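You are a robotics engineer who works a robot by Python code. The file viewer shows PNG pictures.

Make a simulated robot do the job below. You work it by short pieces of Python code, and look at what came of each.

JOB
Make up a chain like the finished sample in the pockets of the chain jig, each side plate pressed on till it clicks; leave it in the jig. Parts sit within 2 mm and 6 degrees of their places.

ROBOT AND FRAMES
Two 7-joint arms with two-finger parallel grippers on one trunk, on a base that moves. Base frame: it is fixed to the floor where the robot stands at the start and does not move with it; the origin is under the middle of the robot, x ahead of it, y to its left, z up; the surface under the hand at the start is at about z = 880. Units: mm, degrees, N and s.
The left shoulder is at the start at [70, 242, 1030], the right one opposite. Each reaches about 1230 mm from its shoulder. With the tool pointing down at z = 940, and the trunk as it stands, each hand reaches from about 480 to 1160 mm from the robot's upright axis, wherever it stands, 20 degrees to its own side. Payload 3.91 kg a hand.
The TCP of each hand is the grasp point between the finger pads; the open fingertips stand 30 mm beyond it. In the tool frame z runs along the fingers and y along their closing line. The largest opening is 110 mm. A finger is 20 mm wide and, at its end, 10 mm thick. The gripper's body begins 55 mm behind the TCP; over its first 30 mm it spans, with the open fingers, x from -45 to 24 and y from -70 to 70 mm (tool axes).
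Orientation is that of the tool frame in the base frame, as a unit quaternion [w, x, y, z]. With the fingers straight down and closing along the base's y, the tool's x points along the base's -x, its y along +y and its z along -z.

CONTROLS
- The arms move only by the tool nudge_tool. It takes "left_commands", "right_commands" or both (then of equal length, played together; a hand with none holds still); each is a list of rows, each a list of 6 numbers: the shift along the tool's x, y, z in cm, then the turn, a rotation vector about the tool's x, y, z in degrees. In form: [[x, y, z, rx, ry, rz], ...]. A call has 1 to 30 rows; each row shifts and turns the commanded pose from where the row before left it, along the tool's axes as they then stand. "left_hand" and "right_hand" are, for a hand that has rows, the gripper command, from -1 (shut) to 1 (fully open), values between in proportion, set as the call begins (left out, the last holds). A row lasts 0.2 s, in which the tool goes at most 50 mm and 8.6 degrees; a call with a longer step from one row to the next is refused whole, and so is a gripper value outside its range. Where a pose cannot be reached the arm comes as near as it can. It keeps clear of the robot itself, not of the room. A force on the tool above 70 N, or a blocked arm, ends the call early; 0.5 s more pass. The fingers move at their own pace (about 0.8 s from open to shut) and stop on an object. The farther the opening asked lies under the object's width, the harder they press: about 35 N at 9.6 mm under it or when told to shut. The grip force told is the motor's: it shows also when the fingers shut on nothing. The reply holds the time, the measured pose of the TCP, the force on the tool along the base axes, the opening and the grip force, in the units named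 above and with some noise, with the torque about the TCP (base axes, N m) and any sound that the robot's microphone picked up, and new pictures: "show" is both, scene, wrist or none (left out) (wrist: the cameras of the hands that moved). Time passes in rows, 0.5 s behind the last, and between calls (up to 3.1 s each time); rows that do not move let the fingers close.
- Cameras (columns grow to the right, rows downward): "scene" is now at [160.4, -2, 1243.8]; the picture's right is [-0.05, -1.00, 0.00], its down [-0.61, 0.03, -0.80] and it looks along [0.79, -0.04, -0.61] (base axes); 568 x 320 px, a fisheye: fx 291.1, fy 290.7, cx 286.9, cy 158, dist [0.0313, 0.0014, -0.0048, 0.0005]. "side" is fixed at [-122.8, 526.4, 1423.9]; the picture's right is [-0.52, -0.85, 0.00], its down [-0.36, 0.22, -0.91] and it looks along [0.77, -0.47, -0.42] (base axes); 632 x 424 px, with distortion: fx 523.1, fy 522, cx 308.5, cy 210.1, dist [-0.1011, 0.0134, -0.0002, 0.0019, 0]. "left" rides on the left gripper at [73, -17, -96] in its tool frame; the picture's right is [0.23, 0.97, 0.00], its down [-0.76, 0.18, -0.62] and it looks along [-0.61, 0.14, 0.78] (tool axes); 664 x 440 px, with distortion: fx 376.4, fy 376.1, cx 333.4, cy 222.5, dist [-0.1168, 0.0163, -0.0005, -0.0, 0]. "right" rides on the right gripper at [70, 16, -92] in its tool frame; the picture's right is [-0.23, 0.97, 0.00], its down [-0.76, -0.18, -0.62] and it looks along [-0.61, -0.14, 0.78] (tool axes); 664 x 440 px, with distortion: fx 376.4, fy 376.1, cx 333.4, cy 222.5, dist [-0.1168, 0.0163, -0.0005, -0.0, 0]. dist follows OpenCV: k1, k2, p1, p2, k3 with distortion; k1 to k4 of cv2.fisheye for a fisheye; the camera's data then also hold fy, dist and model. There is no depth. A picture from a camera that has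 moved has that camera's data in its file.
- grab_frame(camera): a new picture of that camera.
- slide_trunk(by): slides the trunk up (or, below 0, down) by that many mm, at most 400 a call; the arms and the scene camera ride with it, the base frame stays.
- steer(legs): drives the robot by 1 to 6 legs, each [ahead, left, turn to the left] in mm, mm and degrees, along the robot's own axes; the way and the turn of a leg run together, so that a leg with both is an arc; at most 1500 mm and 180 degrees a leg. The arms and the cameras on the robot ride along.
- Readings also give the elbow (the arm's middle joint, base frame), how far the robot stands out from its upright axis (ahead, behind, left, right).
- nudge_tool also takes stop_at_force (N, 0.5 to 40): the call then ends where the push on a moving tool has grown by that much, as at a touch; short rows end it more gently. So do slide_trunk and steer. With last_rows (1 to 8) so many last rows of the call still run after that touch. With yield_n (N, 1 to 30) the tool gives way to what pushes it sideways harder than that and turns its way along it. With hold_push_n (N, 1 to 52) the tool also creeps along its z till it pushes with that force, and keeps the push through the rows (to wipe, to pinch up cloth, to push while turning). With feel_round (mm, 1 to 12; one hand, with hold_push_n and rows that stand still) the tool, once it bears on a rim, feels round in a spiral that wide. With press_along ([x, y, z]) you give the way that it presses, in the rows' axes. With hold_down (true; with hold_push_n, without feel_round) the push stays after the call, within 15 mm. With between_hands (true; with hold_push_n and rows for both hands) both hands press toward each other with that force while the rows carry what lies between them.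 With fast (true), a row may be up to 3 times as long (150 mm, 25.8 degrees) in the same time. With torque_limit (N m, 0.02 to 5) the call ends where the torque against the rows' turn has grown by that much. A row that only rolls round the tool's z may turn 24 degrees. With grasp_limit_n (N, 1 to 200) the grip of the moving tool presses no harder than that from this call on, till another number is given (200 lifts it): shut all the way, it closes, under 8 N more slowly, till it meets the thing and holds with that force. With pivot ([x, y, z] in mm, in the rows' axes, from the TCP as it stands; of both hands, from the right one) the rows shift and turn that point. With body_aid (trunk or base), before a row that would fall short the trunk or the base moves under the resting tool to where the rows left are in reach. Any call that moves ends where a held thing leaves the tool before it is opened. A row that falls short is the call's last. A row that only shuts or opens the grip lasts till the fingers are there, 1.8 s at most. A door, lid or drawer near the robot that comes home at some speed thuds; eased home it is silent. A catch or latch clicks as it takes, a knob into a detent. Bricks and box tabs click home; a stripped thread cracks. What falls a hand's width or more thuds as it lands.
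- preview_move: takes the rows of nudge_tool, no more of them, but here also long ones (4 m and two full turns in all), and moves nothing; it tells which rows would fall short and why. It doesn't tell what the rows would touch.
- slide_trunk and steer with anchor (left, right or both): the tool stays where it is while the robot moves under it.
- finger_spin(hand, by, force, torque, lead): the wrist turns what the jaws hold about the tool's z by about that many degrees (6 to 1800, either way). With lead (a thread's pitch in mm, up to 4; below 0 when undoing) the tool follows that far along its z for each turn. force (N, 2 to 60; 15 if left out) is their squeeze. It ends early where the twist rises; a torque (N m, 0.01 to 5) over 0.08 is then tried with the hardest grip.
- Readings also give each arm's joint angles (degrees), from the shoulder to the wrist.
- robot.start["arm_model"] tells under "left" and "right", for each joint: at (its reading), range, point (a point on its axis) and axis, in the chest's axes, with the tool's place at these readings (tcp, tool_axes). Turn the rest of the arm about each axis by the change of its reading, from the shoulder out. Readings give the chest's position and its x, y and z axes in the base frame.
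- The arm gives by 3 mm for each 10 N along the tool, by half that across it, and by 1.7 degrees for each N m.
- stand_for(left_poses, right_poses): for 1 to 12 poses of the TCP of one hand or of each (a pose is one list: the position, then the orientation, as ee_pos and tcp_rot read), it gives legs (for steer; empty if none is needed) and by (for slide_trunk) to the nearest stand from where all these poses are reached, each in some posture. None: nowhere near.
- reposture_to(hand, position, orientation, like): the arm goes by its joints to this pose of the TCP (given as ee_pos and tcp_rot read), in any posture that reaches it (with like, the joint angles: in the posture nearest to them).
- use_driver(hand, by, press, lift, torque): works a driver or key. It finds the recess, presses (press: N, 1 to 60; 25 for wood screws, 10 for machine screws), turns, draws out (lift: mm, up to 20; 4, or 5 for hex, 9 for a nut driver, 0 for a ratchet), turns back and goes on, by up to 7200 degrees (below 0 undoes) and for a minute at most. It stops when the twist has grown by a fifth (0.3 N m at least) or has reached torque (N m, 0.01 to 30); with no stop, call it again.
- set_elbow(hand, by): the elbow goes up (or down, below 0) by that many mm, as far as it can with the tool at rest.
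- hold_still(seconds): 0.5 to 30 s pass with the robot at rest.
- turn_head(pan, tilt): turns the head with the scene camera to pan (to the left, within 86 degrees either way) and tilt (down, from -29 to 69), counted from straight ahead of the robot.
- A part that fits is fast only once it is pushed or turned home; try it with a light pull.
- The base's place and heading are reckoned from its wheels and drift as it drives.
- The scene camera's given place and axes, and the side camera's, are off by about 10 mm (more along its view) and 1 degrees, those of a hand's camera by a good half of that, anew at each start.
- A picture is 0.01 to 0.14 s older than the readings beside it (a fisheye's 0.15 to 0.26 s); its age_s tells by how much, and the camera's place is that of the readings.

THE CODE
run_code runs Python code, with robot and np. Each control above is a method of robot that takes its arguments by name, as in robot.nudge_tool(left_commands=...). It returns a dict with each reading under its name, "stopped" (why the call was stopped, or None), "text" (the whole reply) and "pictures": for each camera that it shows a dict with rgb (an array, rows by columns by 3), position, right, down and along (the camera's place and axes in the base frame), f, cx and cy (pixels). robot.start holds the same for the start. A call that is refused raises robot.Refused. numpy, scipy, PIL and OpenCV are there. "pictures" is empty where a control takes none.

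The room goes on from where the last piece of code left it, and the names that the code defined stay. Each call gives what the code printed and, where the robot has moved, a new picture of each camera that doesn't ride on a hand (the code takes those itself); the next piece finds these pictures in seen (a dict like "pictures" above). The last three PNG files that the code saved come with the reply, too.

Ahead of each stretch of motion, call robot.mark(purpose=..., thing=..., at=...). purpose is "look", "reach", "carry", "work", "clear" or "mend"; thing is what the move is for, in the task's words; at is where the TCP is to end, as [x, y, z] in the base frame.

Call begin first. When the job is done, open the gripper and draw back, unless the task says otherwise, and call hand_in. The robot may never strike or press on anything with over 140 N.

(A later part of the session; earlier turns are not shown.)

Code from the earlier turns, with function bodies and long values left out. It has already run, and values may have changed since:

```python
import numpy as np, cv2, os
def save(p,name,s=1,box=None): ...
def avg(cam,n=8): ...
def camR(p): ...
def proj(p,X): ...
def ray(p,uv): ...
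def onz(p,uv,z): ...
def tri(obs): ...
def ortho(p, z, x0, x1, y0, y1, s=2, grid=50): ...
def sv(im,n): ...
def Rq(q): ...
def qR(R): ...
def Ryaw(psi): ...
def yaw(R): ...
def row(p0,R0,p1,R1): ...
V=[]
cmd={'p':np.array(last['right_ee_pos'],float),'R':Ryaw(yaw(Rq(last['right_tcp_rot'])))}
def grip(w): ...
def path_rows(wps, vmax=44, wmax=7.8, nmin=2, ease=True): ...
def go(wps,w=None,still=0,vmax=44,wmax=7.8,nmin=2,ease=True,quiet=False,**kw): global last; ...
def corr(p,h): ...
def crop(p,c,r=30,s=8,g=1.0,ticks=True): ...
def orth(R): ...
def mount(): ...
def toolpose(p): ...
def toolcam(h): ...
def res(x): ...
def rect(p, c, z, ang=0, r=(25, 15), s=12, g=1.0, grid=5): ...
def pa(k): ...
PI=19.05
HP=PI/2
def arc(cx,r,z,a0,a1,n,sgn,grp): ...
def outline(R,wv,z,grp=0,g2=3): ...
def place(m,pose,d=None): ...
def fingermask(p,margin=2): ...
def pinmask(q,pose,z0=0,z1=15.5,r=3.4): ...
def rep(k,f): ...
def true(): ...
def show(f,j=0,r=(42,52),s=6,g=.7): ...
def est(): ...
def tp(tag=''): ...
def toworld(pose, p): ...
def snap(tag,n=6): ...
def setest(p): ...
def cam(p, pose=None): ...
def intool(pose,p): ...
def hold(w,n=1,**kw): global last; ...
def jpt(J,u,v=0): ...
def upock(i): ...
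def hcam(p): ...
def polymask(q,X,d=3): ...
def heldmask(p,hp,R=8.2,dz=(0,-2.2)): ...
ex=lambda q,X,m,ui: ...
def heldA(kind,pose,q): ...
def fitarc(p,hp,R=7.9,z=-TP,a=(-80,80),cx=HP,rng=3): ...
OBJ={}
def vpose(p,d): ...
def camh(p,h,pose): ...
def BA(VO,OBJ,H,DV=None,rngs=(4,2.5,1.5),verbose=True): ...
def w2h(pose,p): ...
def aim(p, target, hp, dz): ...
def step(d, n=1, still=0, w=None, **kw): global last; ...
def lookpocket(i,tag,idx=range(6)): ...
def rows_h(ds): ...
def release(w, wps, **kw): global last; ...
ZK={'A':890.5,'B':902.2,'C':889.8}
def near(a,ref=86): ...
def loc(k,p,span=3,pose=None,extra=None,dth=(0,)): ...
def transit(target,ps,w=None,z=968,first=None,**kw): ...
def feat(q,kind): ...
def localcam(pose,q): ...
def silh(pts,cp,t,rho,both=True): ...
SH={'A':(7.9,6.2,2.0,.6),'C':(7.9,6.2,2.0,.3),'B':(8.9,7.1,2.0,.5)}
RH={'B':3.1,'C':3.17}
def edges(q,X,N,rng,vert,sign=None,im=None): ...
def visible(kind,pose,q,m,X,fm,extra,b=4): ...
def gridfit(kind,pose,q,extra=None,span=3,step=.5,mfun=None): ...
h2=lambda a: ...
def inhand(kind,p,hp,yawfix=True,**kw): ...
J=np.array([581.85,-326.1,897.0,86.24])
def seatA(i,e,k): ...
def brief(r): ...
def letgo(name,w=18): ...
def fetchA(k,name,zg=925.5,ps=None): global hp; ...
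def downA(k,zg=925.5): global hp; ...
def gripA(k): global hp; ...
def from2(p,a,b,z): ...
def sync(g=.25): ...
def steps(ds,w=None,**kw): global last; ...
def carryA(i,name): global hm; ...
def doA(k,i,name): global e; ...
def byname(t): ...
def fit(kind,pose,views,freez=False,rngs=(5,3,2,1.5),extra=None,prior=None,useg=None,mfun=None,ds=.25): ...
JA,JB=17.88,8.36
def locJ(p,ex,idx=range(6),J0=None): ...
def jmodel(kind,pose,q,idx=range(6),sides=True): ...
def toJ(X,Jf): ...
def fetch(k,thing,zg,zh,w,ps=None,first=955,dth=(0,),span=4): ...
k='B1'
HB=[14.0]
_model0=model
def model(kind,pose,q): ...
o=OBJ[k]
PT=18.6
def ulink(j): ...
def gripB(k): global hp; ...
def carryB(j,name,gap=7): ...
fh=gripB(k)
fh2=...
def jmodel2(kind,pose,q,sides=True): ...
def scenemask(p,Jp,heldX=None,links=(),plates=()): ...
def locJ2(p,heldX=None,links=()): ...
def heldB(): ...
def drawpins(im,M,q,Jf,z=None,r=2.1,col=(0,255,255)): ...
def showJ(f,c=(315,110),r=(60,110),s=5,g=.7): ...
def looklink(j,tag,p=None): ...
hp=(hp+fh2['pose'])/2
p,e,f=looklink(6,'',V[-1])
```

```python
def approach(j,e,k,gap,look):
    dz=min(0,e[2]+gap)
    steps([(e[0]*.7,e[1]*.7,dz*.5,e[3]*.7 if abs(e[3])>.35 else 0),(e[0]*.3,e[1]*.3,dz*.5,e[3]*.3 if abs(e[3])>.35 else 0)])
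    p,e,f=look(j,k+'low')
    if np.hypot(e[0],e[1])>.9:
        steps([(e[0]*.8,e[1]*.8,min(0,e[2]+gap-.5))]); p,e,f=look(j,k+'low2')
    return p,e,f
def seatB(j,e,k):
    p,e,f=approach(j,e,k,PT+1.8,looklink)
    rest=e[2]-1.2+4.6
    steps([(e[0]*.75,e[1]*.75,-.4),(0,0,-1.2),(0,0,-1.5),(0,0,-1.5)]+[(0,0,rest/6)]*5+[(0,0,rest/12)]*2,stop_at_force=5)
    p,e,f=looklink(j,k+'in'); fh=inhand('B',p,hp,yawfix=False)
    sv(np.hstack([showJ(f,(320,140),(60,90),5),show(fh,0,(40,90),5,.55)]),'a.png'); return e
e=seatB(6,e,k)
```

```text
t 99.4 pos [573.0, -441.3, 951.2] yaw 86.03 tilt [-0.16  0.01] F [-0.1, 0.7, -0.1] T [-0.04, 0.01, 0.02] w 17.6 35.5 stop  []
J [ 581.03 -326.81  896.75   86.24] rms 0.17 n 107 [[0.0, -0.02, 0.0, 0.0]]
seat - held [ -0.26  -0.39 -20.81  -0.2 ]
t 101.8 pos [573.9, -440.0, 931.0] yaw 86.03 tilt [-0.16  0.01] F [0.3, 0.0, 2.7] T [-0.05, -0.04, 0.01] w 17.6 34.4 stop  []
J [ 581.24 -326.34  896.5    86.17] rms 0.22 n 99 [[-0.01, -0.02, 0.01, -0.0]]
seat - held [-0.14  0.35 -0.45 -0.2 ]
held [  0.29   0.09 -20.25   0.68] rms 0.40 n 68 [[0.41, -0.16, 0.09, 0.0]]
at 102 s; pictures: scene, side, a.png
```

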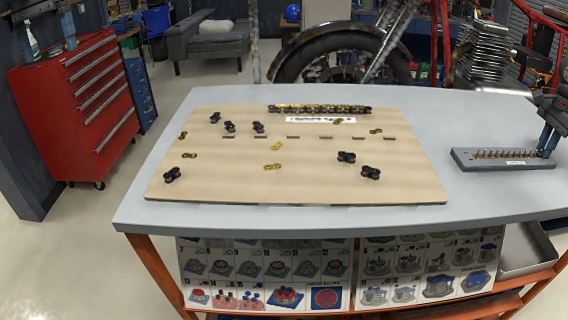

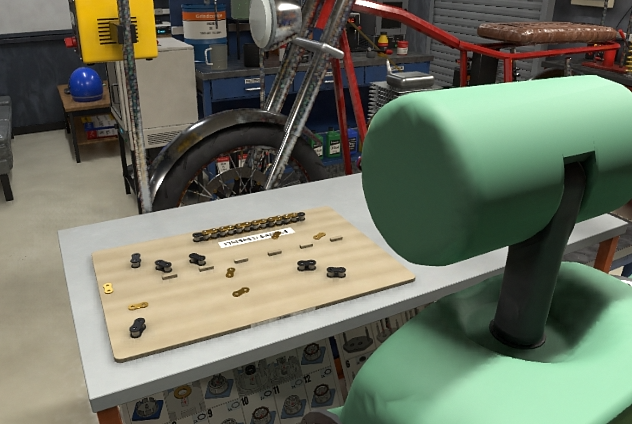

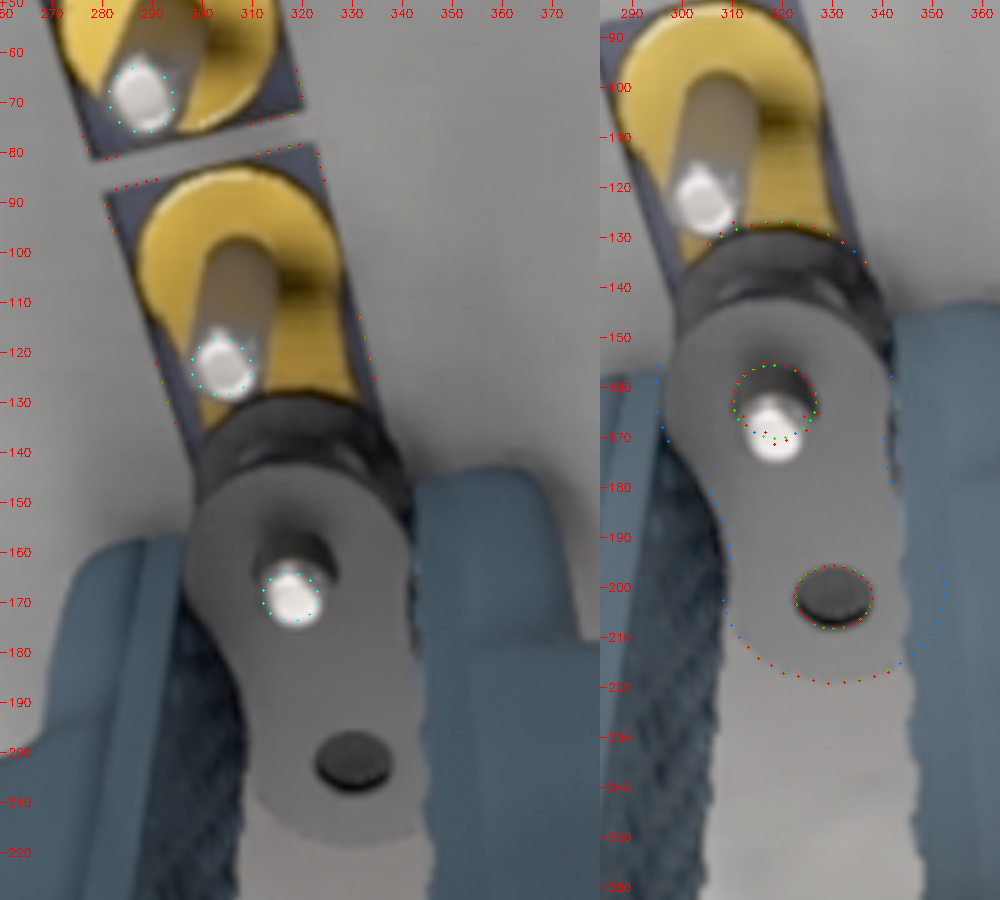

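```python
def downB(k,zg=922.5):
    global hp
    o=OBJ[k]; sync(); ps=near(o[3],yaw(cmd['R']))
    go([([o[0],o[1],zg+8.5],ps),([o[0],o[1],zg],ps)],vmax=10)
    p=snap(k+'down'); f=loc(k,p); hp=w2h(f['pose'],p); print(hp.round(2)); return f
def doB(k,j,name,ps=None):
    global e,hp
    f0=fetch(k,name+' inner link',922.5,944,28,ps=ps,dth=(-4,0,4))
    d=w2h(f0['pose'],V[-1])
    if f0['rms']>.75 or f0['n']<60 or np.hypot(*d[:2])>6: sv(show(f0,0,(50,60),8,.55),'b.png'); return False
    f=downB(k)
    if not(abs(hp[0])<1.6 and abs(hp[1])<1.6 and abs(hp[3])<3): sv(show(f,0,(50,60),8,.55),'b.png'); return False
    fh=gripB(k)
    if not(abs(hp[3])<2 and abs(hp[0])<1.8): sv(show(fh,0,(50,60),8,.55),'b.png'); return False
    carryB(j,name); p=snap(k+'hov'); fh2=inhand('B',p,hp,yawfix=False); d=fh2['pose']-hp; hp=(hp+fh2['pose'])/2
    p,e,fj=looklink(j,'',p)
    sv(np.hstack([show(f0,0,(35,70),5,.55),show(fh,0,(35,70),5,.55),show(fh2,0,(35,70),5,.55),showJ(fj,(315,80),(40,70),5)]),'b.png')
    return np.hypot(*d[:2])<.5 and abs(d[3])<1.5 and np.hypot(*e[:2])<4 and fj['rms']<.3
pr=letgo('first inner link on its pin',28); sv(crop(pr,(320,160),(60,80),6,.6)[0],'c.png')
k='B2'; print(doB(k,5,'second'))
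```

```text
t 102.4 pos [574.5, -440.0, 929.7] yaw 86.03 tilt [-0.16  0.01] F [-0.8, -0.2, -0.4] T [-0.01, 0.0, 0.03] w 28.3 0.1 stop  []
t 106.4 pos [559.0, 41.5, 944.8] yaw 58.15 tilt [-0.16  0.04] F [0.5, 0.0, -0.7] T [-0.01, 0.02, 0.01] w 28.3 0.1 stop  []
 est [559.5   41.03 944.71] yaw 58.17 tilt [-0.08  0.09] err [-0.42 -0.41  0.71] 0.29
B2 [560.04  41.46 902.2   57.39] rms 0.41 n 106 [[0.01, -0.06, -0.02, 0.11]]
[  0.62  -0.31 -42.51  -0.78]
t 107.5 pos [558.4, 41.4, 922.5] yaw 57.64 tilt [-0.2  -0.11] F [0.2, 0.6, -0.1] T [0.0, 0.0, 0.01] w 28.3 0.0 stop  []
B2 [559.87  42.08 902.2   57.1 ] rms 0.45 n 104 [[-0.02, 0.11, -0.28, 0.01]]
[  1.24  -0.36 -19.85  -0.5 ]
t 108.3 pos [559.5, 41.8, 923.7] yaw 57.23 tilt [-0.16  0.05] F [0.7, -0.8, -0.2] T [0.01, -0.02, 0.01] w 17.6 35.1 stop  []
held [  0.41  -0.02 -20.41   0.13] rms 0.43 n 73 [[0.2, -0.13, -0.18, 0.0]]
t 111.9 pos [577.3, -403.3, 955.3] yaw 85.95 tilt [0.25 0.07] F [-1.2, 0.1, 0.0] T [-0.03, 0.0, -0.02] w 17.6 35.0 stop  []
 est [ 576.64 -403.03  955.92] yaw 86.03 tilt [0.23 0.08] err [-0.17 -0.49 -0.89] -0.08
held [  0.2    0.1  -20.41   0.75] rms 0.39 n 71 [[0.37, -0.14, 0.07, 0.0]]
J [ 581.91 -326.69  897.24   86.19] rms 0.14 n 113 [[0.0, -0.02, 0.01, -0.0]]
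seat - held [ -0.06  -0.05 -24.47  -0.28]
True
at 112 s; pictures: scene, side, c.png, b.png
```

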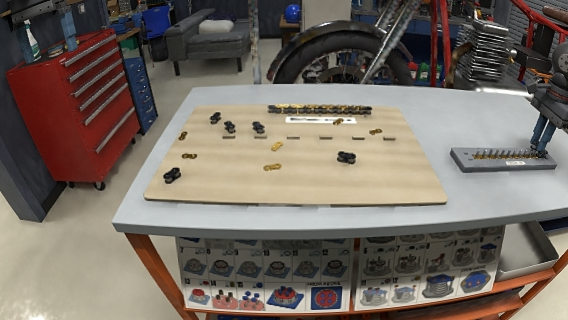

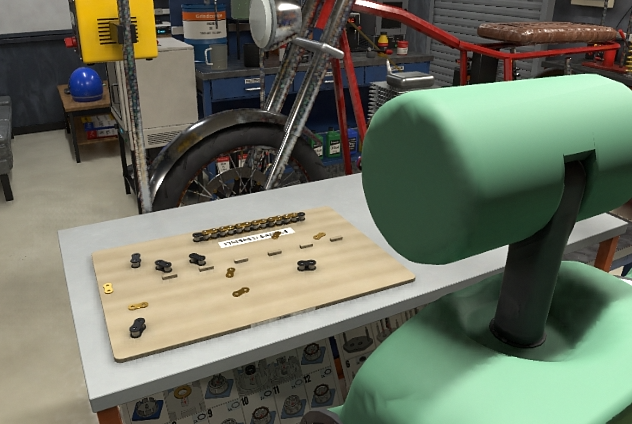

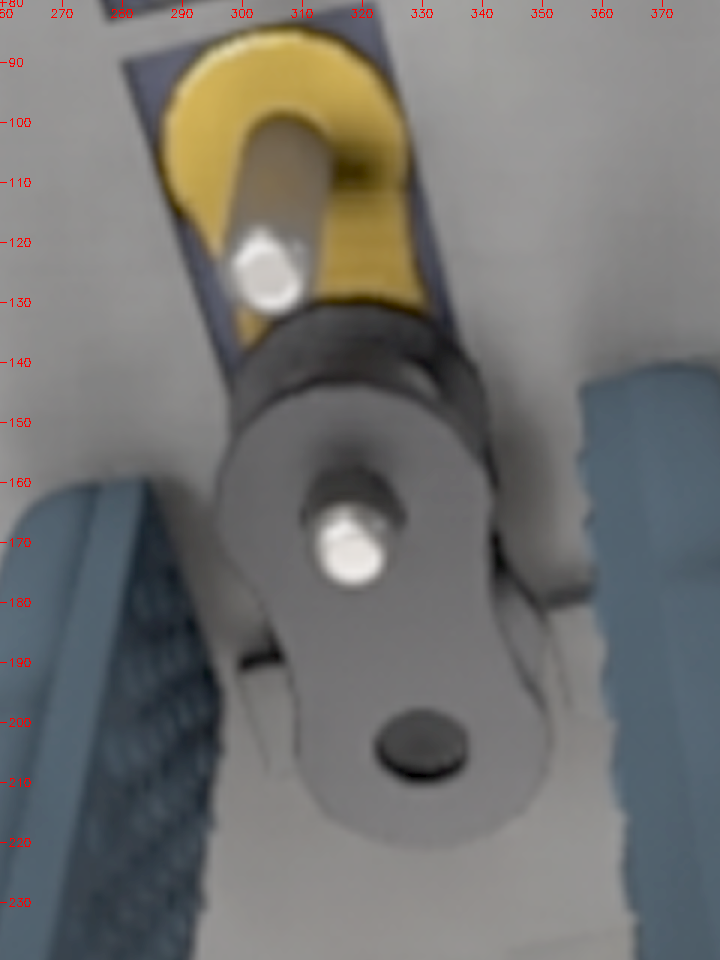

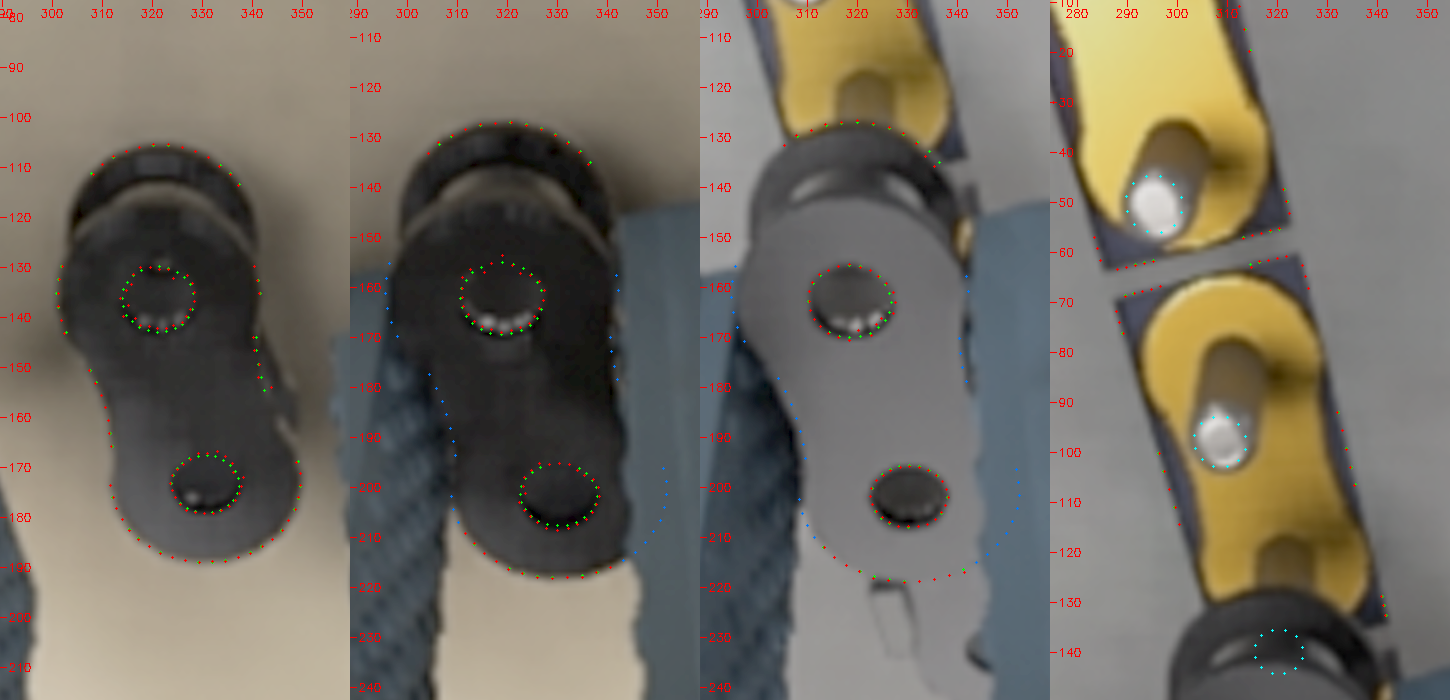

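```python
e=seatB(5,e,k)
```

```text
t 112.6 pos [576.5, -402.4, 952.3] yaw 85.95 tilt [ 0.16 -0.01] F [-1.0, 0.6, -0.5] T [0.02, 0.0, -0.02] w 17.6 34.7 stop  []
J [ 582.62 -326.73  897.54   86.16] rms 0.13 n 112 [[-0.0, -0.02, 0.01, -0.0]]
seat - held [ -0.57  -0.8  -20.94  -0.26]
t 113.1 pos [576.8, -402.4, 952.0] yaw 85.95 tilt [ 0.16 -0.01] F [-0.1, -0.3, 0.6] T [0.02, 0.01, 0.02] w 17.6 35.0 stop  []
J [ 582.49 -326.86  897.28   86.17] rms 0.13 n 109 [[0.0, -0.02, 0.01, -0.0]]
seat - held [ -0.8    0.29 -19.95  -0.27]
t 115.5 pos [577.6, -402.5, 932.4] yaw 85.95 tilt [0.25 0.07] F [0.4, 0.0, 2.9] T [-0.01, 0.02, 0.0] w 17.6 35.0 stop  []
J [ 582.33 -326.26  897.07   86.15] rms 0.14 n 103 [[-0.01, -0.01, 0.01, -0.01]]
seat - held [ 0.    0.41 -0.33 -0.25]
held [  0.17   0.08 -20.41   0.27] rms 0.51 n 66 [[0.34, -0.17, 0.12, 0.0]]
at 116 s; pictures: scene, side, a.png
```

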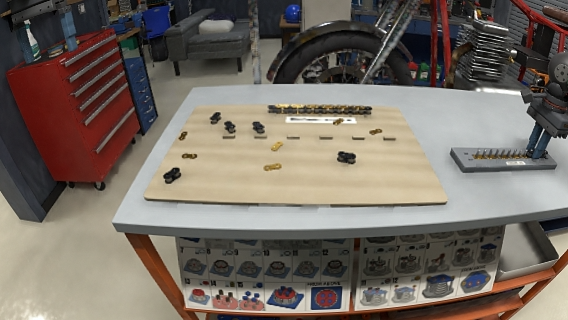

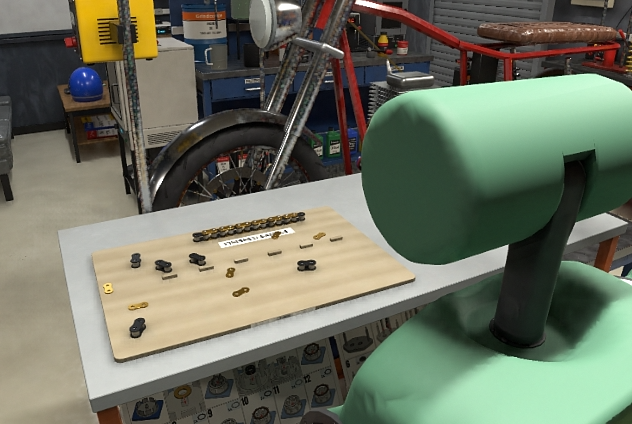

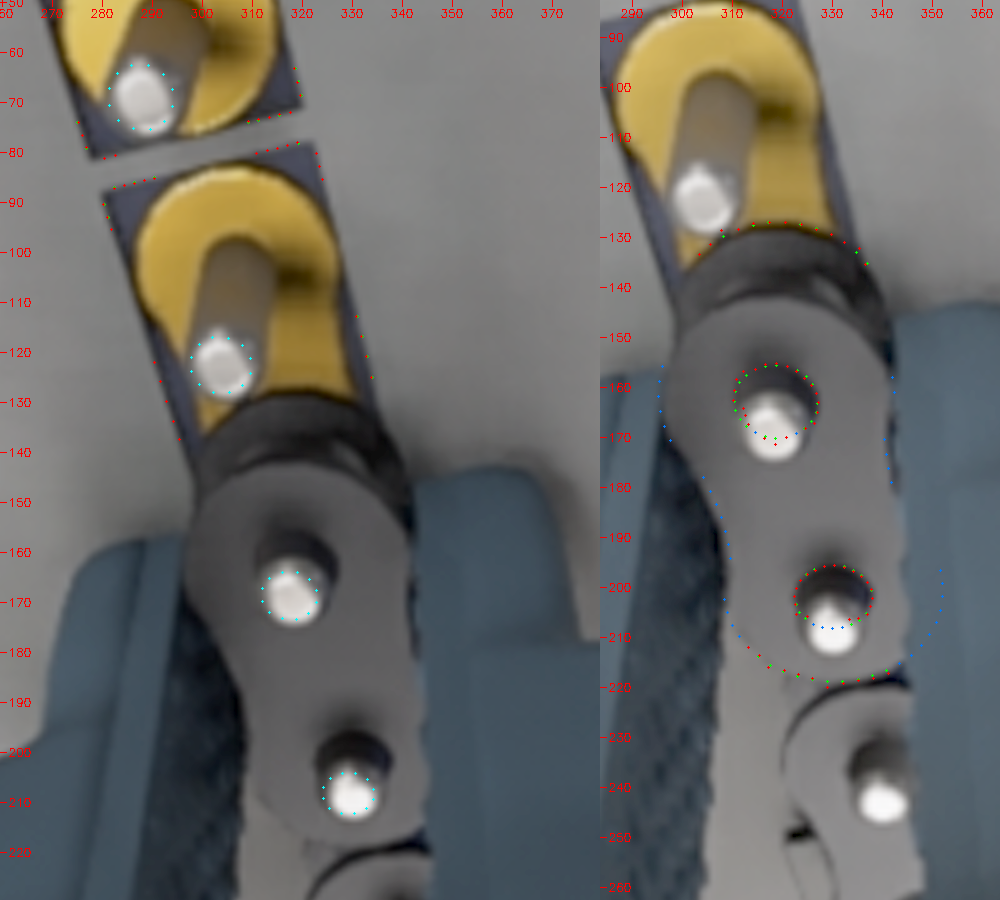

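```python
def approach(j,e,k,gap,look):
    dz=min(0,e[2]+gap)
    steps([(e[0]*.7,e[1]*.7,dz*.5,e[3]*.7 if abs(e[3])>.45 else 0),(e[0]*.3,e[1]*.3,dz*.5,e[3]*.3 if abs(e[3])>.45 else 0)])
    p,e,f=look(j,k+'low')
    if np.hypot(e[0],e[1])>1.2:
        steps([(e[0]*.8,e[1]*.8,min(0,e[2]+gap-.5))]); p,e,f=look(j,k+'low2')
    return p,e,f
pr=letgo('second inner link on its pins',28)
k='B3'
if doB(k,4,'third'): e=seatB(4,e,k)
```

```text
t 116.3 pos [577.4, -402.3, 930.9] yaw 85.95 tilt [ 0.16 -0.01] F [-0.8, -0.5, 0.3] T [-0.04, -0.05, 0.03] w 28.5 0.0 stop  []
t 120.2 pos [607.8, 74.5, 944.5] yaw 67.57 tilt [0.19 0.13] F [0.2, 0.1, -0.8] T [0.01, 0.0, 0.0] w 28.5 0.1 stop  []
 est [608.55  74.53 944.23] yaw 67.58 tilt [0.17 0.05] err [-2.03 -1.78  0.23] 0.02
B3 [610.62  76.65 902.2   66.97] rms 0.40 n 105 [[0.01, 0.02, -0.16, 0.11]]
[  2.67  -1.01 -42.04  -0.61]
t 121.4 pos [610.8, 77.0, 922.5] yaw 67.25 tilt [0.25 0.03] F [-0.8, 0.3, 0.3] T [0.02, 0.01, 0.03] w 28.5 0.0 stop  []
B3 [610.49  76.04 902.2   67.18] rms 0.42 n 104 [[0.06, 0.06, -0.06, 0.09]]
[ -0.93   0.28 -20.39  -0.01]
t 121.9 pos [610.8, 76.7, 922.3] yaw 67.25 tilt [ 0.06 -0.1 ] F [0.5, -0.1, 1.2] T [0.02, 0.02, -0.03] w 17.2 35.0 stop  []
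held [ -0.45   0.07 -20.29  -0.33] rms 0.42 n 72 [[0.26, -0.0, -0.16, 0.0]]
t 125.6 pos [580.0, -362.5, 955.6] yaw 86.44 tilt [0.08 0.08] F [0.2, 0.2, 0.1] T [0.05, 0.0, 0.01] w 17.2 34.8 stop  []
 est [ 579.76 -362.74  955.47] yaw 86.45 tilt [0.12 0.06] err [ 0.32  0.93 -1.22] -0.12
held [ -0.69   0.1  -20.29   0.51] rms 0.37 n 71 [[0.37, -0.16, 0.07, 0.0]]
J [ 581.96 -326.5   896.74   86.16] rms 0.14 n 109 [[0.0, -0.02, 0.0, 0.0]]
seat - held [ -1.28   0.26 -24.64  -0.38]
t 126.4 pos [579.8, -363.4, 953.4] yaw 86.35 tilt [-0.08  0.08] F [-1.0, 0.2, -0.2] T [0.06, 0.01, -0.02] w 17.2 34.9 stop  []
J [ 581.48 -326.39  897.93   86.14] rms 0.13 n 111 [[0.0, -0.01, 0.0, 0.0]]
seat - held [  0.49   0.34 -20.44  -0.33]
t 129.1 pos [578.4, -363.1, 931.6] yaw 86.35 tilt [ 0.08 -0.08] F [0.2, -1.2, 2.5] T [-0.04, -0.04, 0.04] w 17.2 35.4 stop  []
J [ 581.59 -325.4   896.61   86.14] rms 0.15 n 103 [[-0.0, -0.01, 0.01, -0.01]]
seat - held [ 0.03 -0.5  -0.39 -0.32]
held [ -0.93   0.13 -20.29   0.17] rms 0.56 n 66 [[0.22, -0.34, 0.36, 0.0]]
at 129 s; pictures: scene, side, b.png, a.png
```

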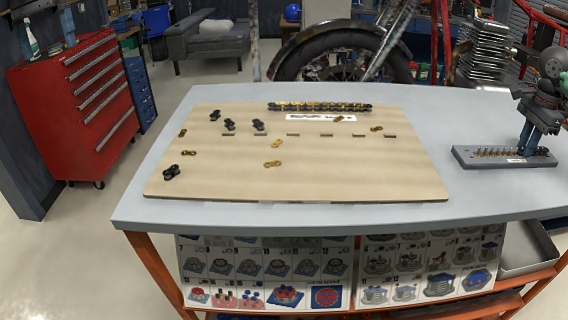

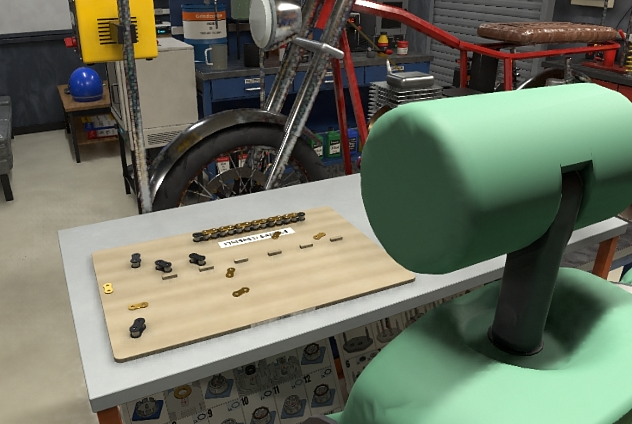

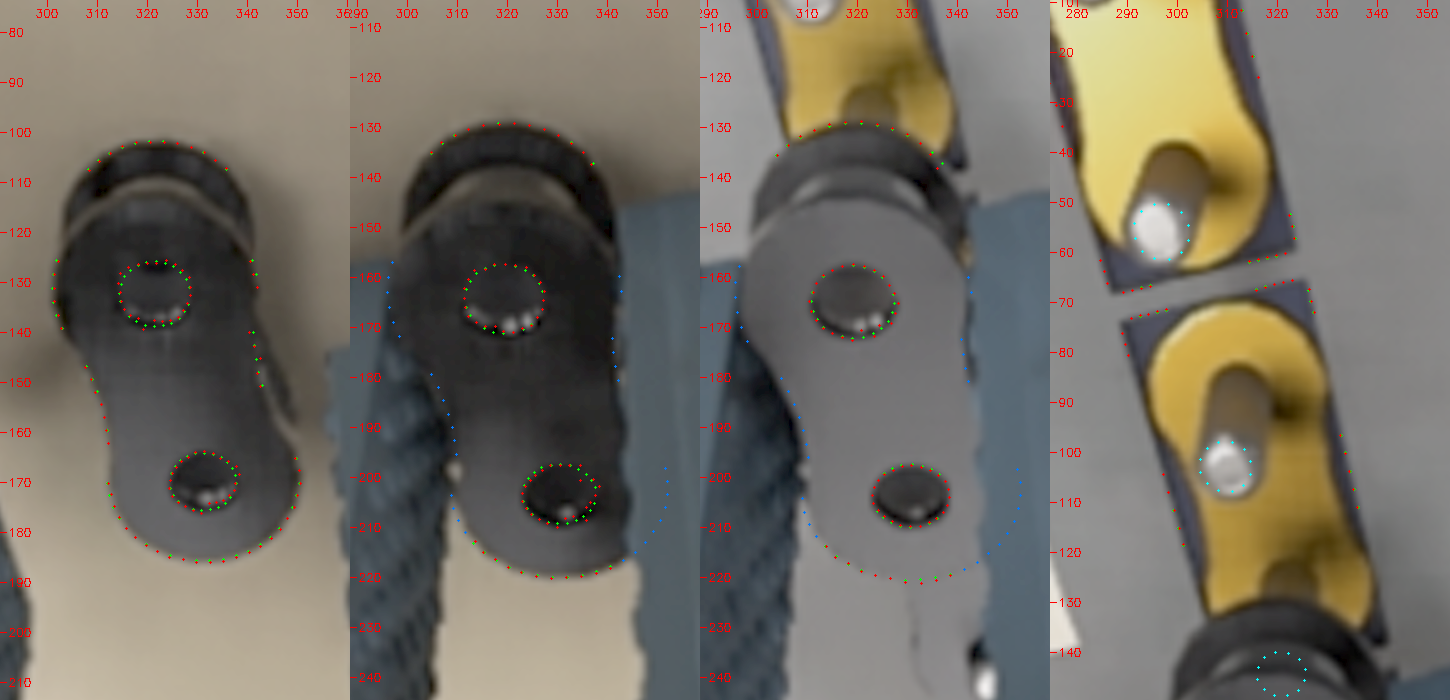

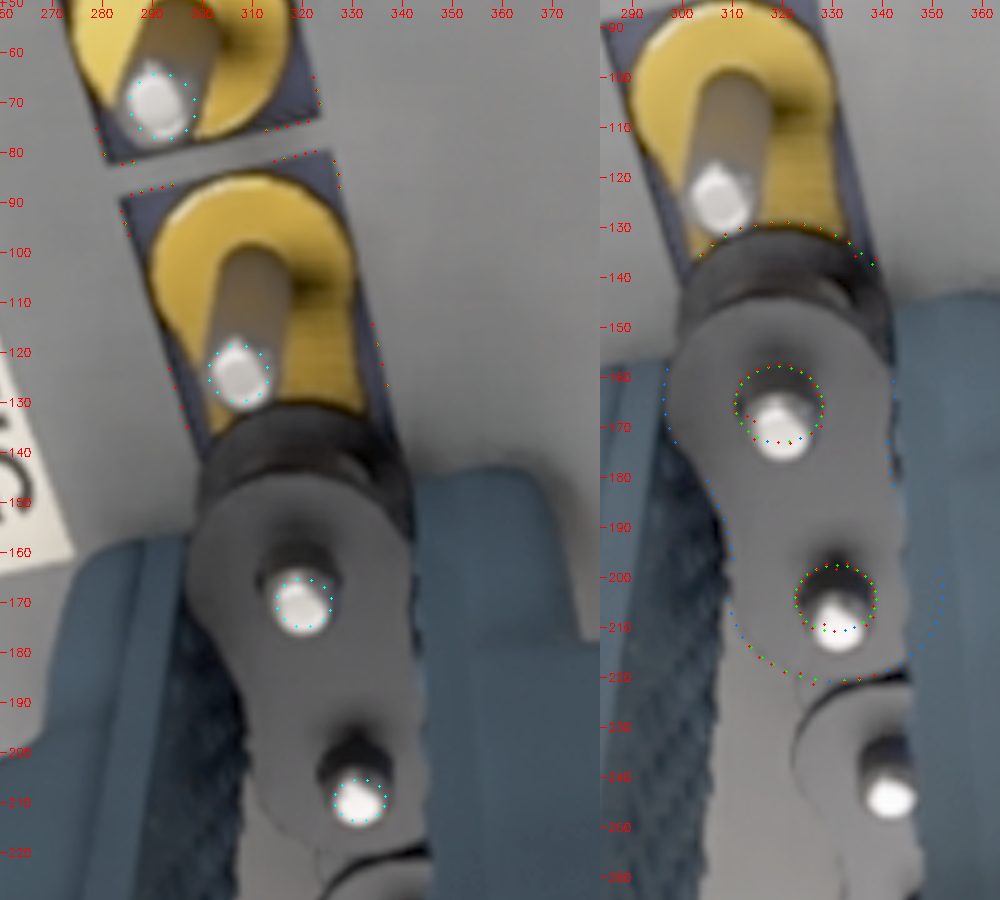

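```python
pr=letgo('third inner link on its pins',28)
k='B4'
if doB(k,3,'fourth'): e=seatB(3,e,k)
```

```text
t 129.9 pos [578.3, -363.1, 930.9] yaw 86.44 tilt [-0.08 -0.08] F [0.2, -0.8, 0.5] T [0.02, 0.0, 0.01] w 28.3 0.0 stop  []
t 134.4 pos [740.9, 250.8, 943.7] yaw 31.32 tilt [-0.19 -0.17] F [0.0, 0.3, 0.3] T [0.0, -0.01, 0.02] w 28.3 0.1 stop  []
 est [740.64 251.02 944.43] yaw 31.31 tilt [-0.2  -0.17] err [-0.52 -0.62  0.43] 0.33
B4 [740.61 251.34 902.2   31.97] rms 0.24 n 104 [[0.1, -0.22, 0.08, 0.27]]
[  0.33   0.32 -42.22   0.66]
t 135.5 pos [739.7, 251.6, 922.5] yaw 32.05 tilt [0. 0.] F [0.6, 1.2, -0.8] T [0.0, -0.01, -0.03] w 28.3 0.1 stop  []
B4 [739.99 251.39 902.2   31.9 ] rms 0.47 n 99 [[0.11, -0.18, 0.18, 0.11]]
[ -0.13   0.5  -20.63  -0.1 ]
t 136.3 pos [739.7, 251.4, 923.0] yaw 32.05 tilt [ 0.03 -0.11] F [-0.6, 0.4, -1.5] T [-0.03, 0.01, 0.0] w 17.5 34.5 stop  []
held [  0.35   0.   -20.87  -0.22] rms 0.47 n 71 [[0.42, -0.15, -0.05, 0.0]]
t 140.3 pos [583.1, -328.3, 956.0] yaw 86.68 tilt [0.   0.16] F [0.0, -0.3, 0.0] T [0.02, 0.0, -0.02] w 17.5 35.3 stop  []
 est [ 583.53 -327.73  955.58] yaw 86.66 tilt [-0.01  0.16] err [ 1.69 -1.29 -1.69] 0.20
held [  0.15   0.12 -20.87   0.48] rms 0.45 n 71 [[0.49, -0.13, 0.09, 0.0]]
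J [ 582.76 -326.3   897.63   86.3 ] rms 0.14 n 106 [[0.0, -0.01, 0.0, -0.0]]
seat - held [  1.02   0.77 -23.28  -0.49]
t 141.8 pos [580.5, -323.2, 952.8] yaw 85.95 tilt [-0.16  0.17] F [-0.7, 0.3, -0.3] T [-0.03, 0.01, -0.01] w 17.5 34.8 stop  []
J [ 581.46 -325.92  896.64   86.22] rms 0.16 n 112 [[-0.0, -0.02, 0.01, -0.0]]
seat - held [ -2.1   -0.82 -20.54   0.08]
t 142.1 pos [581.8, -327.0, 952.3] yaw 85.95 tilt [-0.16  0.17] F [-0.7, 0.0, -0.9] T [-0.02, 0.04, -0.03] w 17.5 35.3 stop  []
J [ 581.98 -326.59  897.44   86.24] rms 0.13 n 110 [[0.0, -0.02, 0.0, -0.0]]
seat - held [ -0.54  -0.1  -20.89   0.13]
t 144.6 pos [581.8, -326.9, 931.2] yaw 85.95 tilt [0. 0.] F [1.1, -0.1, 3.3] T [-0.01, -0.02, 0.0] w 17.5 34.8 stop  []
J [ 582.01 -326.41  896.54   86.21] rms 0.14 n 103 [[-0.01, -0.0, 0.01, -0.01]]
seat - held [-0.01 -0.06 -0.2   0.13]
held [ -0.06   0.12 -20.87   0.39] rms 0.46 n 66 [[0.36, -0.29, 0.33, 0.0]]
at 145 s; pictures: scene, side, b.png, a.png
```

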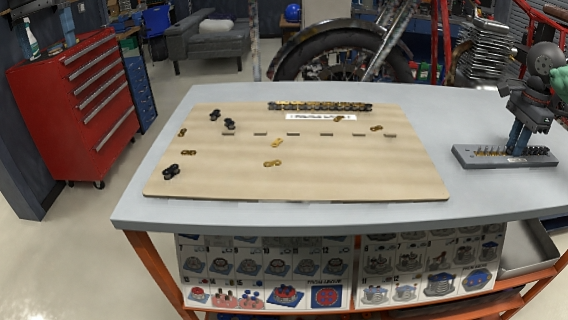

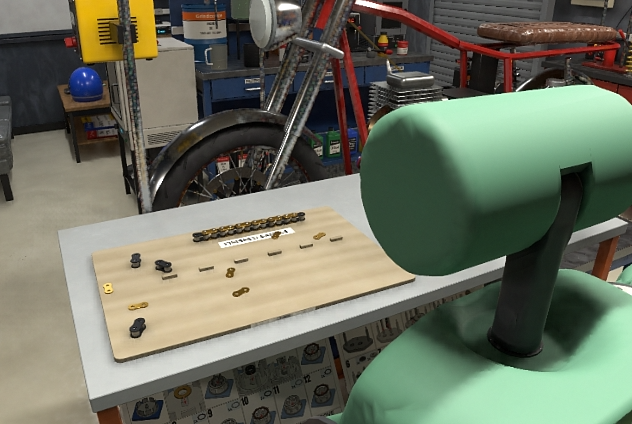

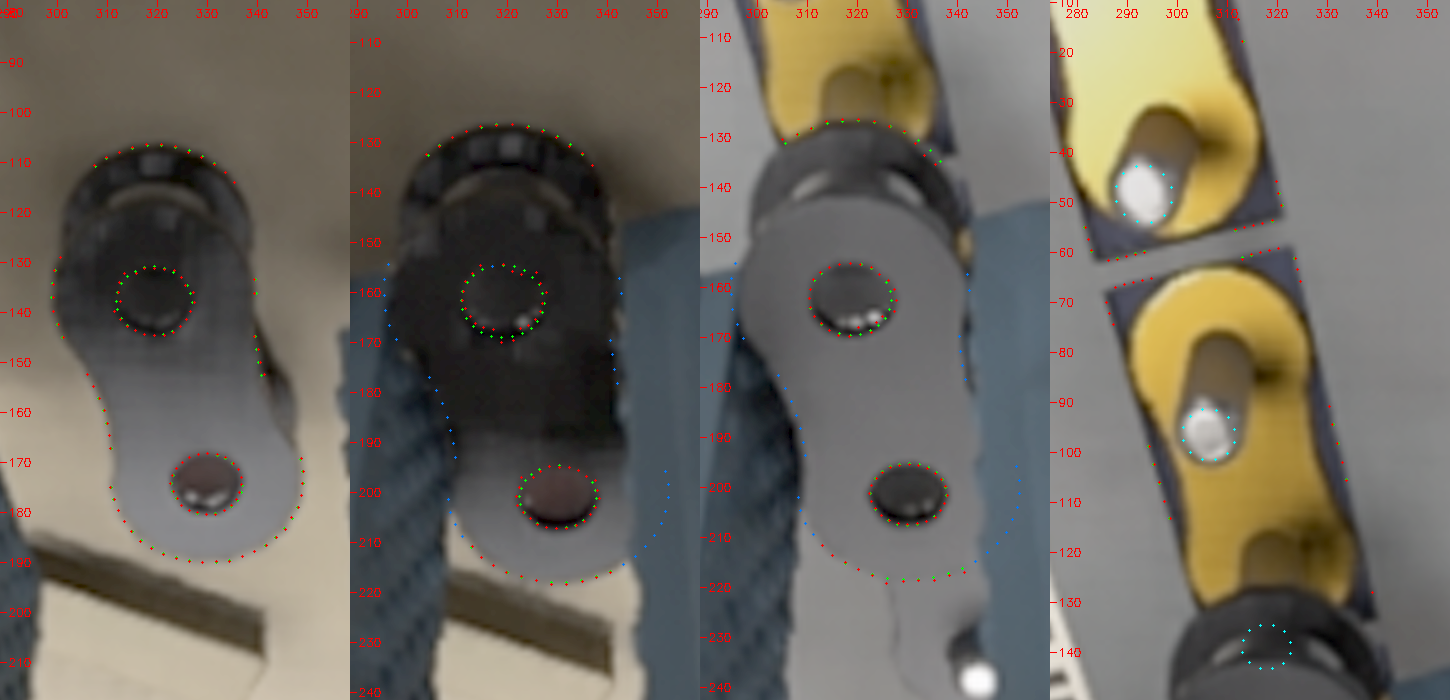

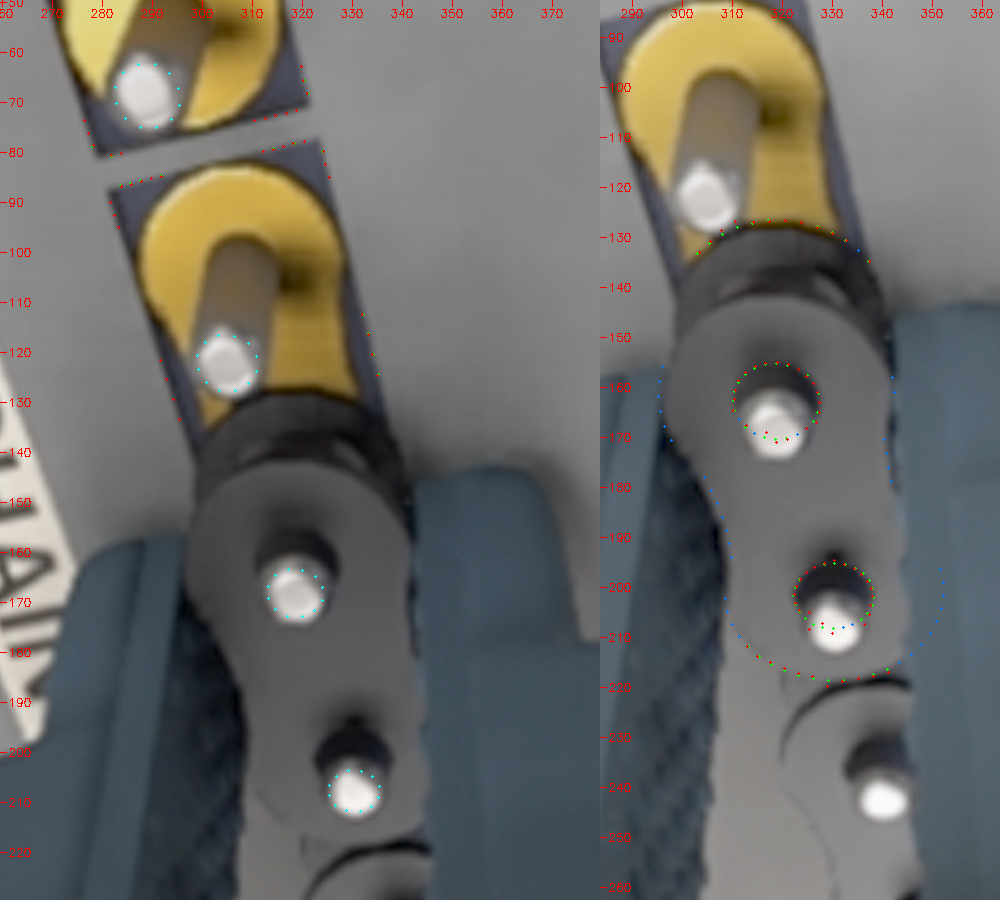

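```python
def carryB(j,name,gap=7):
    Pk=jpt(J,ulink(j)); pos,ps=aim(None,np.r_[Pk,J[2]+HB[0],J[3]],hp,PT+gap)
    robot.mark(purpose="carry",thing=name+" inner link onto its pins in the chain jig",at=[float(pos[0]),float(pos[1]),float(pos[2]-PT-gap)])
    transit(pos,ps,first=950,z=978,still=2); tp()
pr=letgo('fourth inner link on its pins',28)
k='B5'
if doB(k,2,'fifth'): e=seatB(2,e,k)
```

```text
t 145.2 pos [581.6, -325.7, 930.0] yaw 85.95 tilt [-0.16  0.01] F [-0.2, 1.0, 0.5] T [0.01, 0.01, 0.02] w 28.2 0.1 stop  []
t 149.9 pos [749.3, 316.8, 945.8] yaw 31.43 tilt [ 0.06 -0.22] F [-0.4, -0.2, 0.2] T [-0.01, 0.0, -0.03] w 28.2 0.0 stop  []
 est [749.91 316.63 945.08] yaw 31.37 tilt [ 0.13 -0.16] err [-0.38 -1.32  1.08] 0.13
B5 [747.46 318.81 902.2   31.6 ] rms 0.35 n 104 [[0.17, -0.19, 0.17, 0.35]]
[ -0.97   3.3  -42.86   0.23]
t 151.1 pos [748.1, 318.5, 922.3] yaw 31.43 tilt [ 0.06 -0.22] F [-0.2, -0.3, -0.6] T [-0.02, -0.02, 0.0] w 28.2 0.1 stop  []
B5 [747.96 318.41 902.2   31.46] rms 0.34 n 104 [[0.09, -0.18, 0.12, 0.1]]
[  0.21   0.09 -19.98   0.06]
t 151.8 pos [746.8, 318.8, 922.3] yaw 31.43 tilt [-0.02 -0.36] F [-0.2, 0.3, 0.1] T [0.01, 0.01, 0.01] w 17.7 34.7 stop  []
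held [  0.18   0.08 -19.73   0.13] rms 0.45 n 72 [[0.5, -0.11, -0.03, 0.0]]
t 156.8 pos [583.7, -287.5, 954.3] yaw 85.79 tilt [0.25 0.07] F [0.9, 0.9, -0.7] T [-0.03, -0.02, 0.01] w 17.7 34.8 stop  []
 est [ 584.12 -287.52  954.51] yaw 85.78 tilt [0.18 0.02] err [-0.29  0.75 -1.61] -0.33
held [ -0.15   0.13 -19.73   0.26] rms 0.36 n 71 [[0.41, -0.18, 0.25, 0.0]]
J [ 581.19 -326.25  897.02   86.19] rms 0.14 n 110 [[0.0, -0.01, 0.0, 0.0]]
seat - held [ -0.78   0.38 -23.97   0.21]
t 157.4 pos [584.1, -287.6, 952.2] yaw 85.79 tilt [ 0.16 -0.01] F [0.1, -0.2, -0.3] T [-0.03, 0.0, 0.01] w 17.7 34.8 stop  []
J [ 581.64 -326.15  897.27   86.16] rms 0.12 n 108 [[0.0, -0.01, 0.0, -0.0]]
seat - held [ -0.67   0.39 -21.39   0.2 ]
t 160.1 pos [584.0, -288.8, 931.5] yaw 85.79 tilt [0.25 0.07] F [0.4, 0.0, 1.9] T [-0.02, 0.0, -0.03] w 17.7 34.3 stop  []
J [ 582.06 -326.07  897.33   86.24] rms 0.15 n 103 [[-0.01, -0.0, 0.01, -0.01]]
seat - held [ 0.36 -0.14  0.17  0.23]
held [ -0.18   0.19 -19.73   0.16] rms 0.55 n 66 [[0.38, -0.23, 0.24, 0.0]]
at 160 s; pictures: scene, side, b.png, a.png
```

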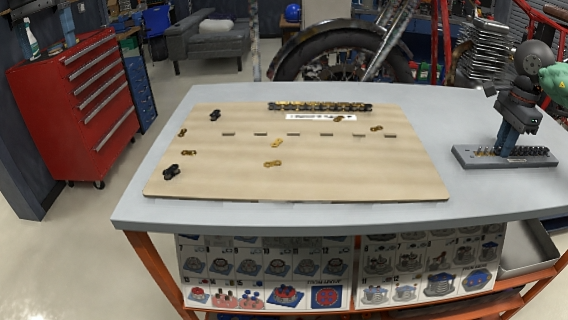

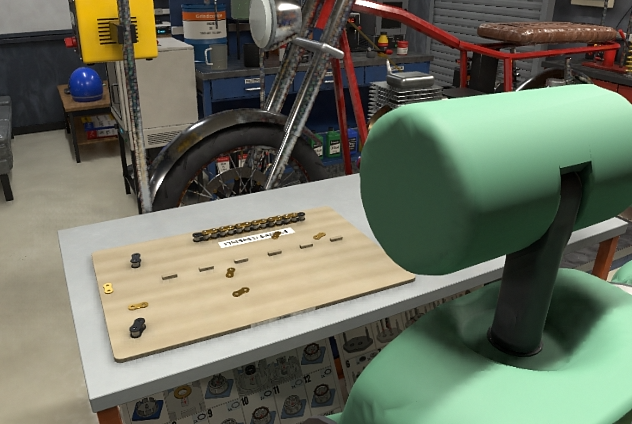

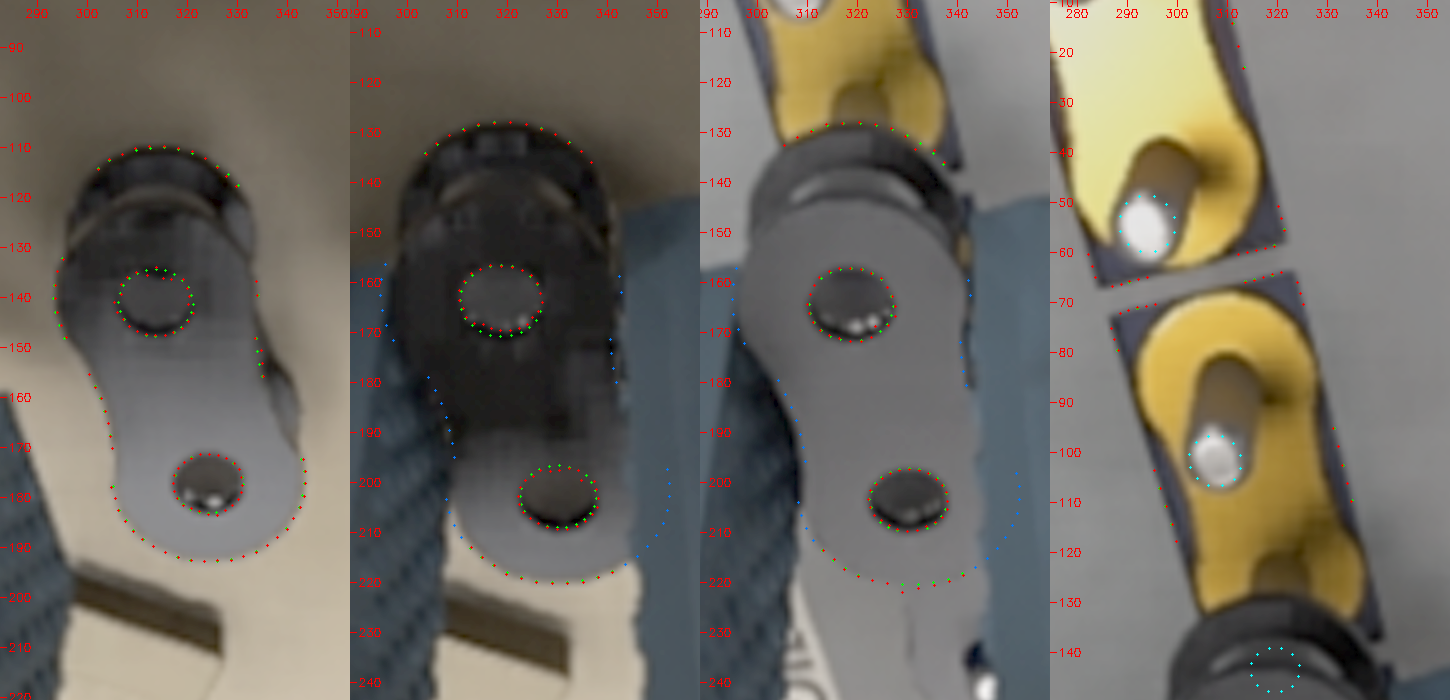

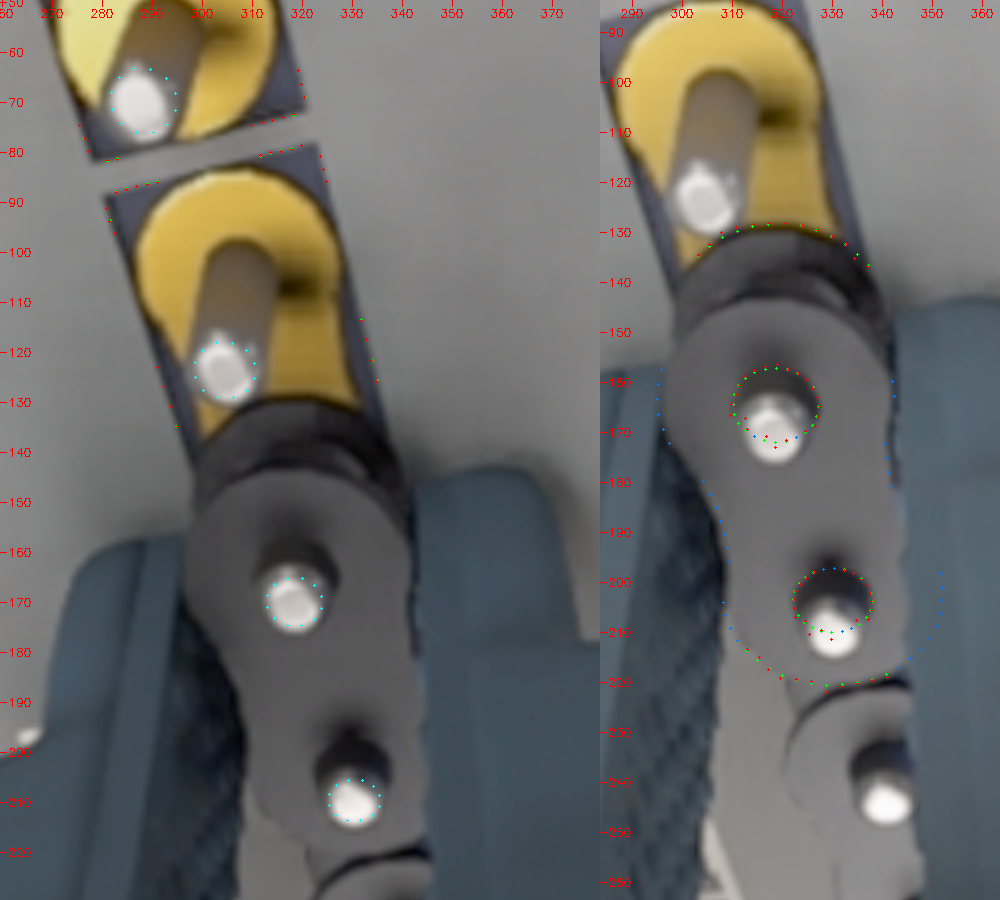

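```python
pr=letgo('fifth inner link on its pins',28)
k='B6'
if doB(k,1,'sixth'): e=seatB(1,e,k)
```

```text
t 160.9 pos [583.6, -288.8, 930.8] yaw 86.27 tilt [0. 0.] F [-0.4, -0.3, -0.1] T [0.0, -0.04, 0.0] w 28.1 0.0 stop  []
t 165.0 pos [795.2, 362.3, 944.7] yaw 158.80 tilt [0.13 0.09] F [0.3, 0.3, 0.0] T [0.02, -0.04, 0.0] w 28.1 0.0 stop  []
 est [795.46 363.06 944.81] yaw 158.80 tilt [0.09 0.02] err [-1.18  2.38  0.81] 0.04
B6 [796.87 360.9  902.2  -20.79] rms 0.34 n 104 [[0.11, 0.06, -0.12, 0.27]]
[ -2.04   1.54 -42.61   0.42]
t 166.8 pos [796.0, 359.9, 922.6] yaw 159.38 tilt [ 0.09 -0.13] F [0.0, 0.8, 0.5] T [-0.02, 0.01, -0.05] w 28.1 0.0 stop  []
B6 [796.95 360.24 902.2  -20.65] rms 0.47 n 104 [[0.07, -0.14, 0.09, 0.3]]
[  0.04   0.08 -20.79   0.06]
t 167.4 pos [796.9, 359.1, 921.2] yaw 159.38 tilt [-0.02 -0.11] F [-0.2, -0.1, 0.4] T [0.0, -0.04, 0.01] w 17.3 34.9 stop  []
held [  0.38   0.14 -19.85   0.34] rms 0.47 n 70 [[0.19, -0.07, 0.03, 0.0]]
t 172.1 pos [586.8, -251.0, 955.7] yaw 85.95 tilt [-0.15  0.33] F [0.0, 0.0, -0.7] T [0.03, -0.01, 0.0] w 17.3 35.1 stop  []
 est [ 587.4  -251.67  955.43] yaw 85.97 tilt [-0.2   0.36] err [ 0.44 -1.22 -0.82] 0.06
held [  0.23   0.15 -19.85   0.  ] rms 0.39 n 71 [[0.27, -0.14, 0.13, 0.0]]
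J [ 582.06 -326.28  897.11   86.25] rms 0.12 n 88 [[0.0, -0.01, 0.0, 0.0]]
seat - held [  0.83   0.13 -24.68   0.11]
t 172.9 pos [587.1, -251.7, 950.8] yaw 85.95 tilt [-0.15  0.33] F [-0.2, 0.2, -0.9] T [0.01, 0.0, 0.05] w 17.3 35.0 stop  []
J [ 582.14 -326.54  896.22   86.23] rms 0.12 n 84 [[-0.0, -0.01, 0.0, -0.0]]
seat - held [  0.16   0.3  -20.77   0.14]
t 176.0 pos [587.2, -250.7, 932.0] yaw 85.87 tilt [-0.07  0.25] F [-0.5, 0.6, 1.8] T [-0.01, 0.0, 0.0] w 17.3 34.6 stop stopped in row 11 (right hand): the force on the tool changed by as much as []
J [ 582.21 -326.73  897.61   86.18] rms 0.15 n 80 [[-0.0, -0.01, 0.01, -0.01]]
seat - held [-0.32  0.31 -0.28  0.15]
held [  0.28   0.12 -19.85  -0.19] rms 0.54 n 68 [[0.47, -0.14, 0.08, 0.0]]
at 176 s; pictures: scene, side, b.png, a.png
```

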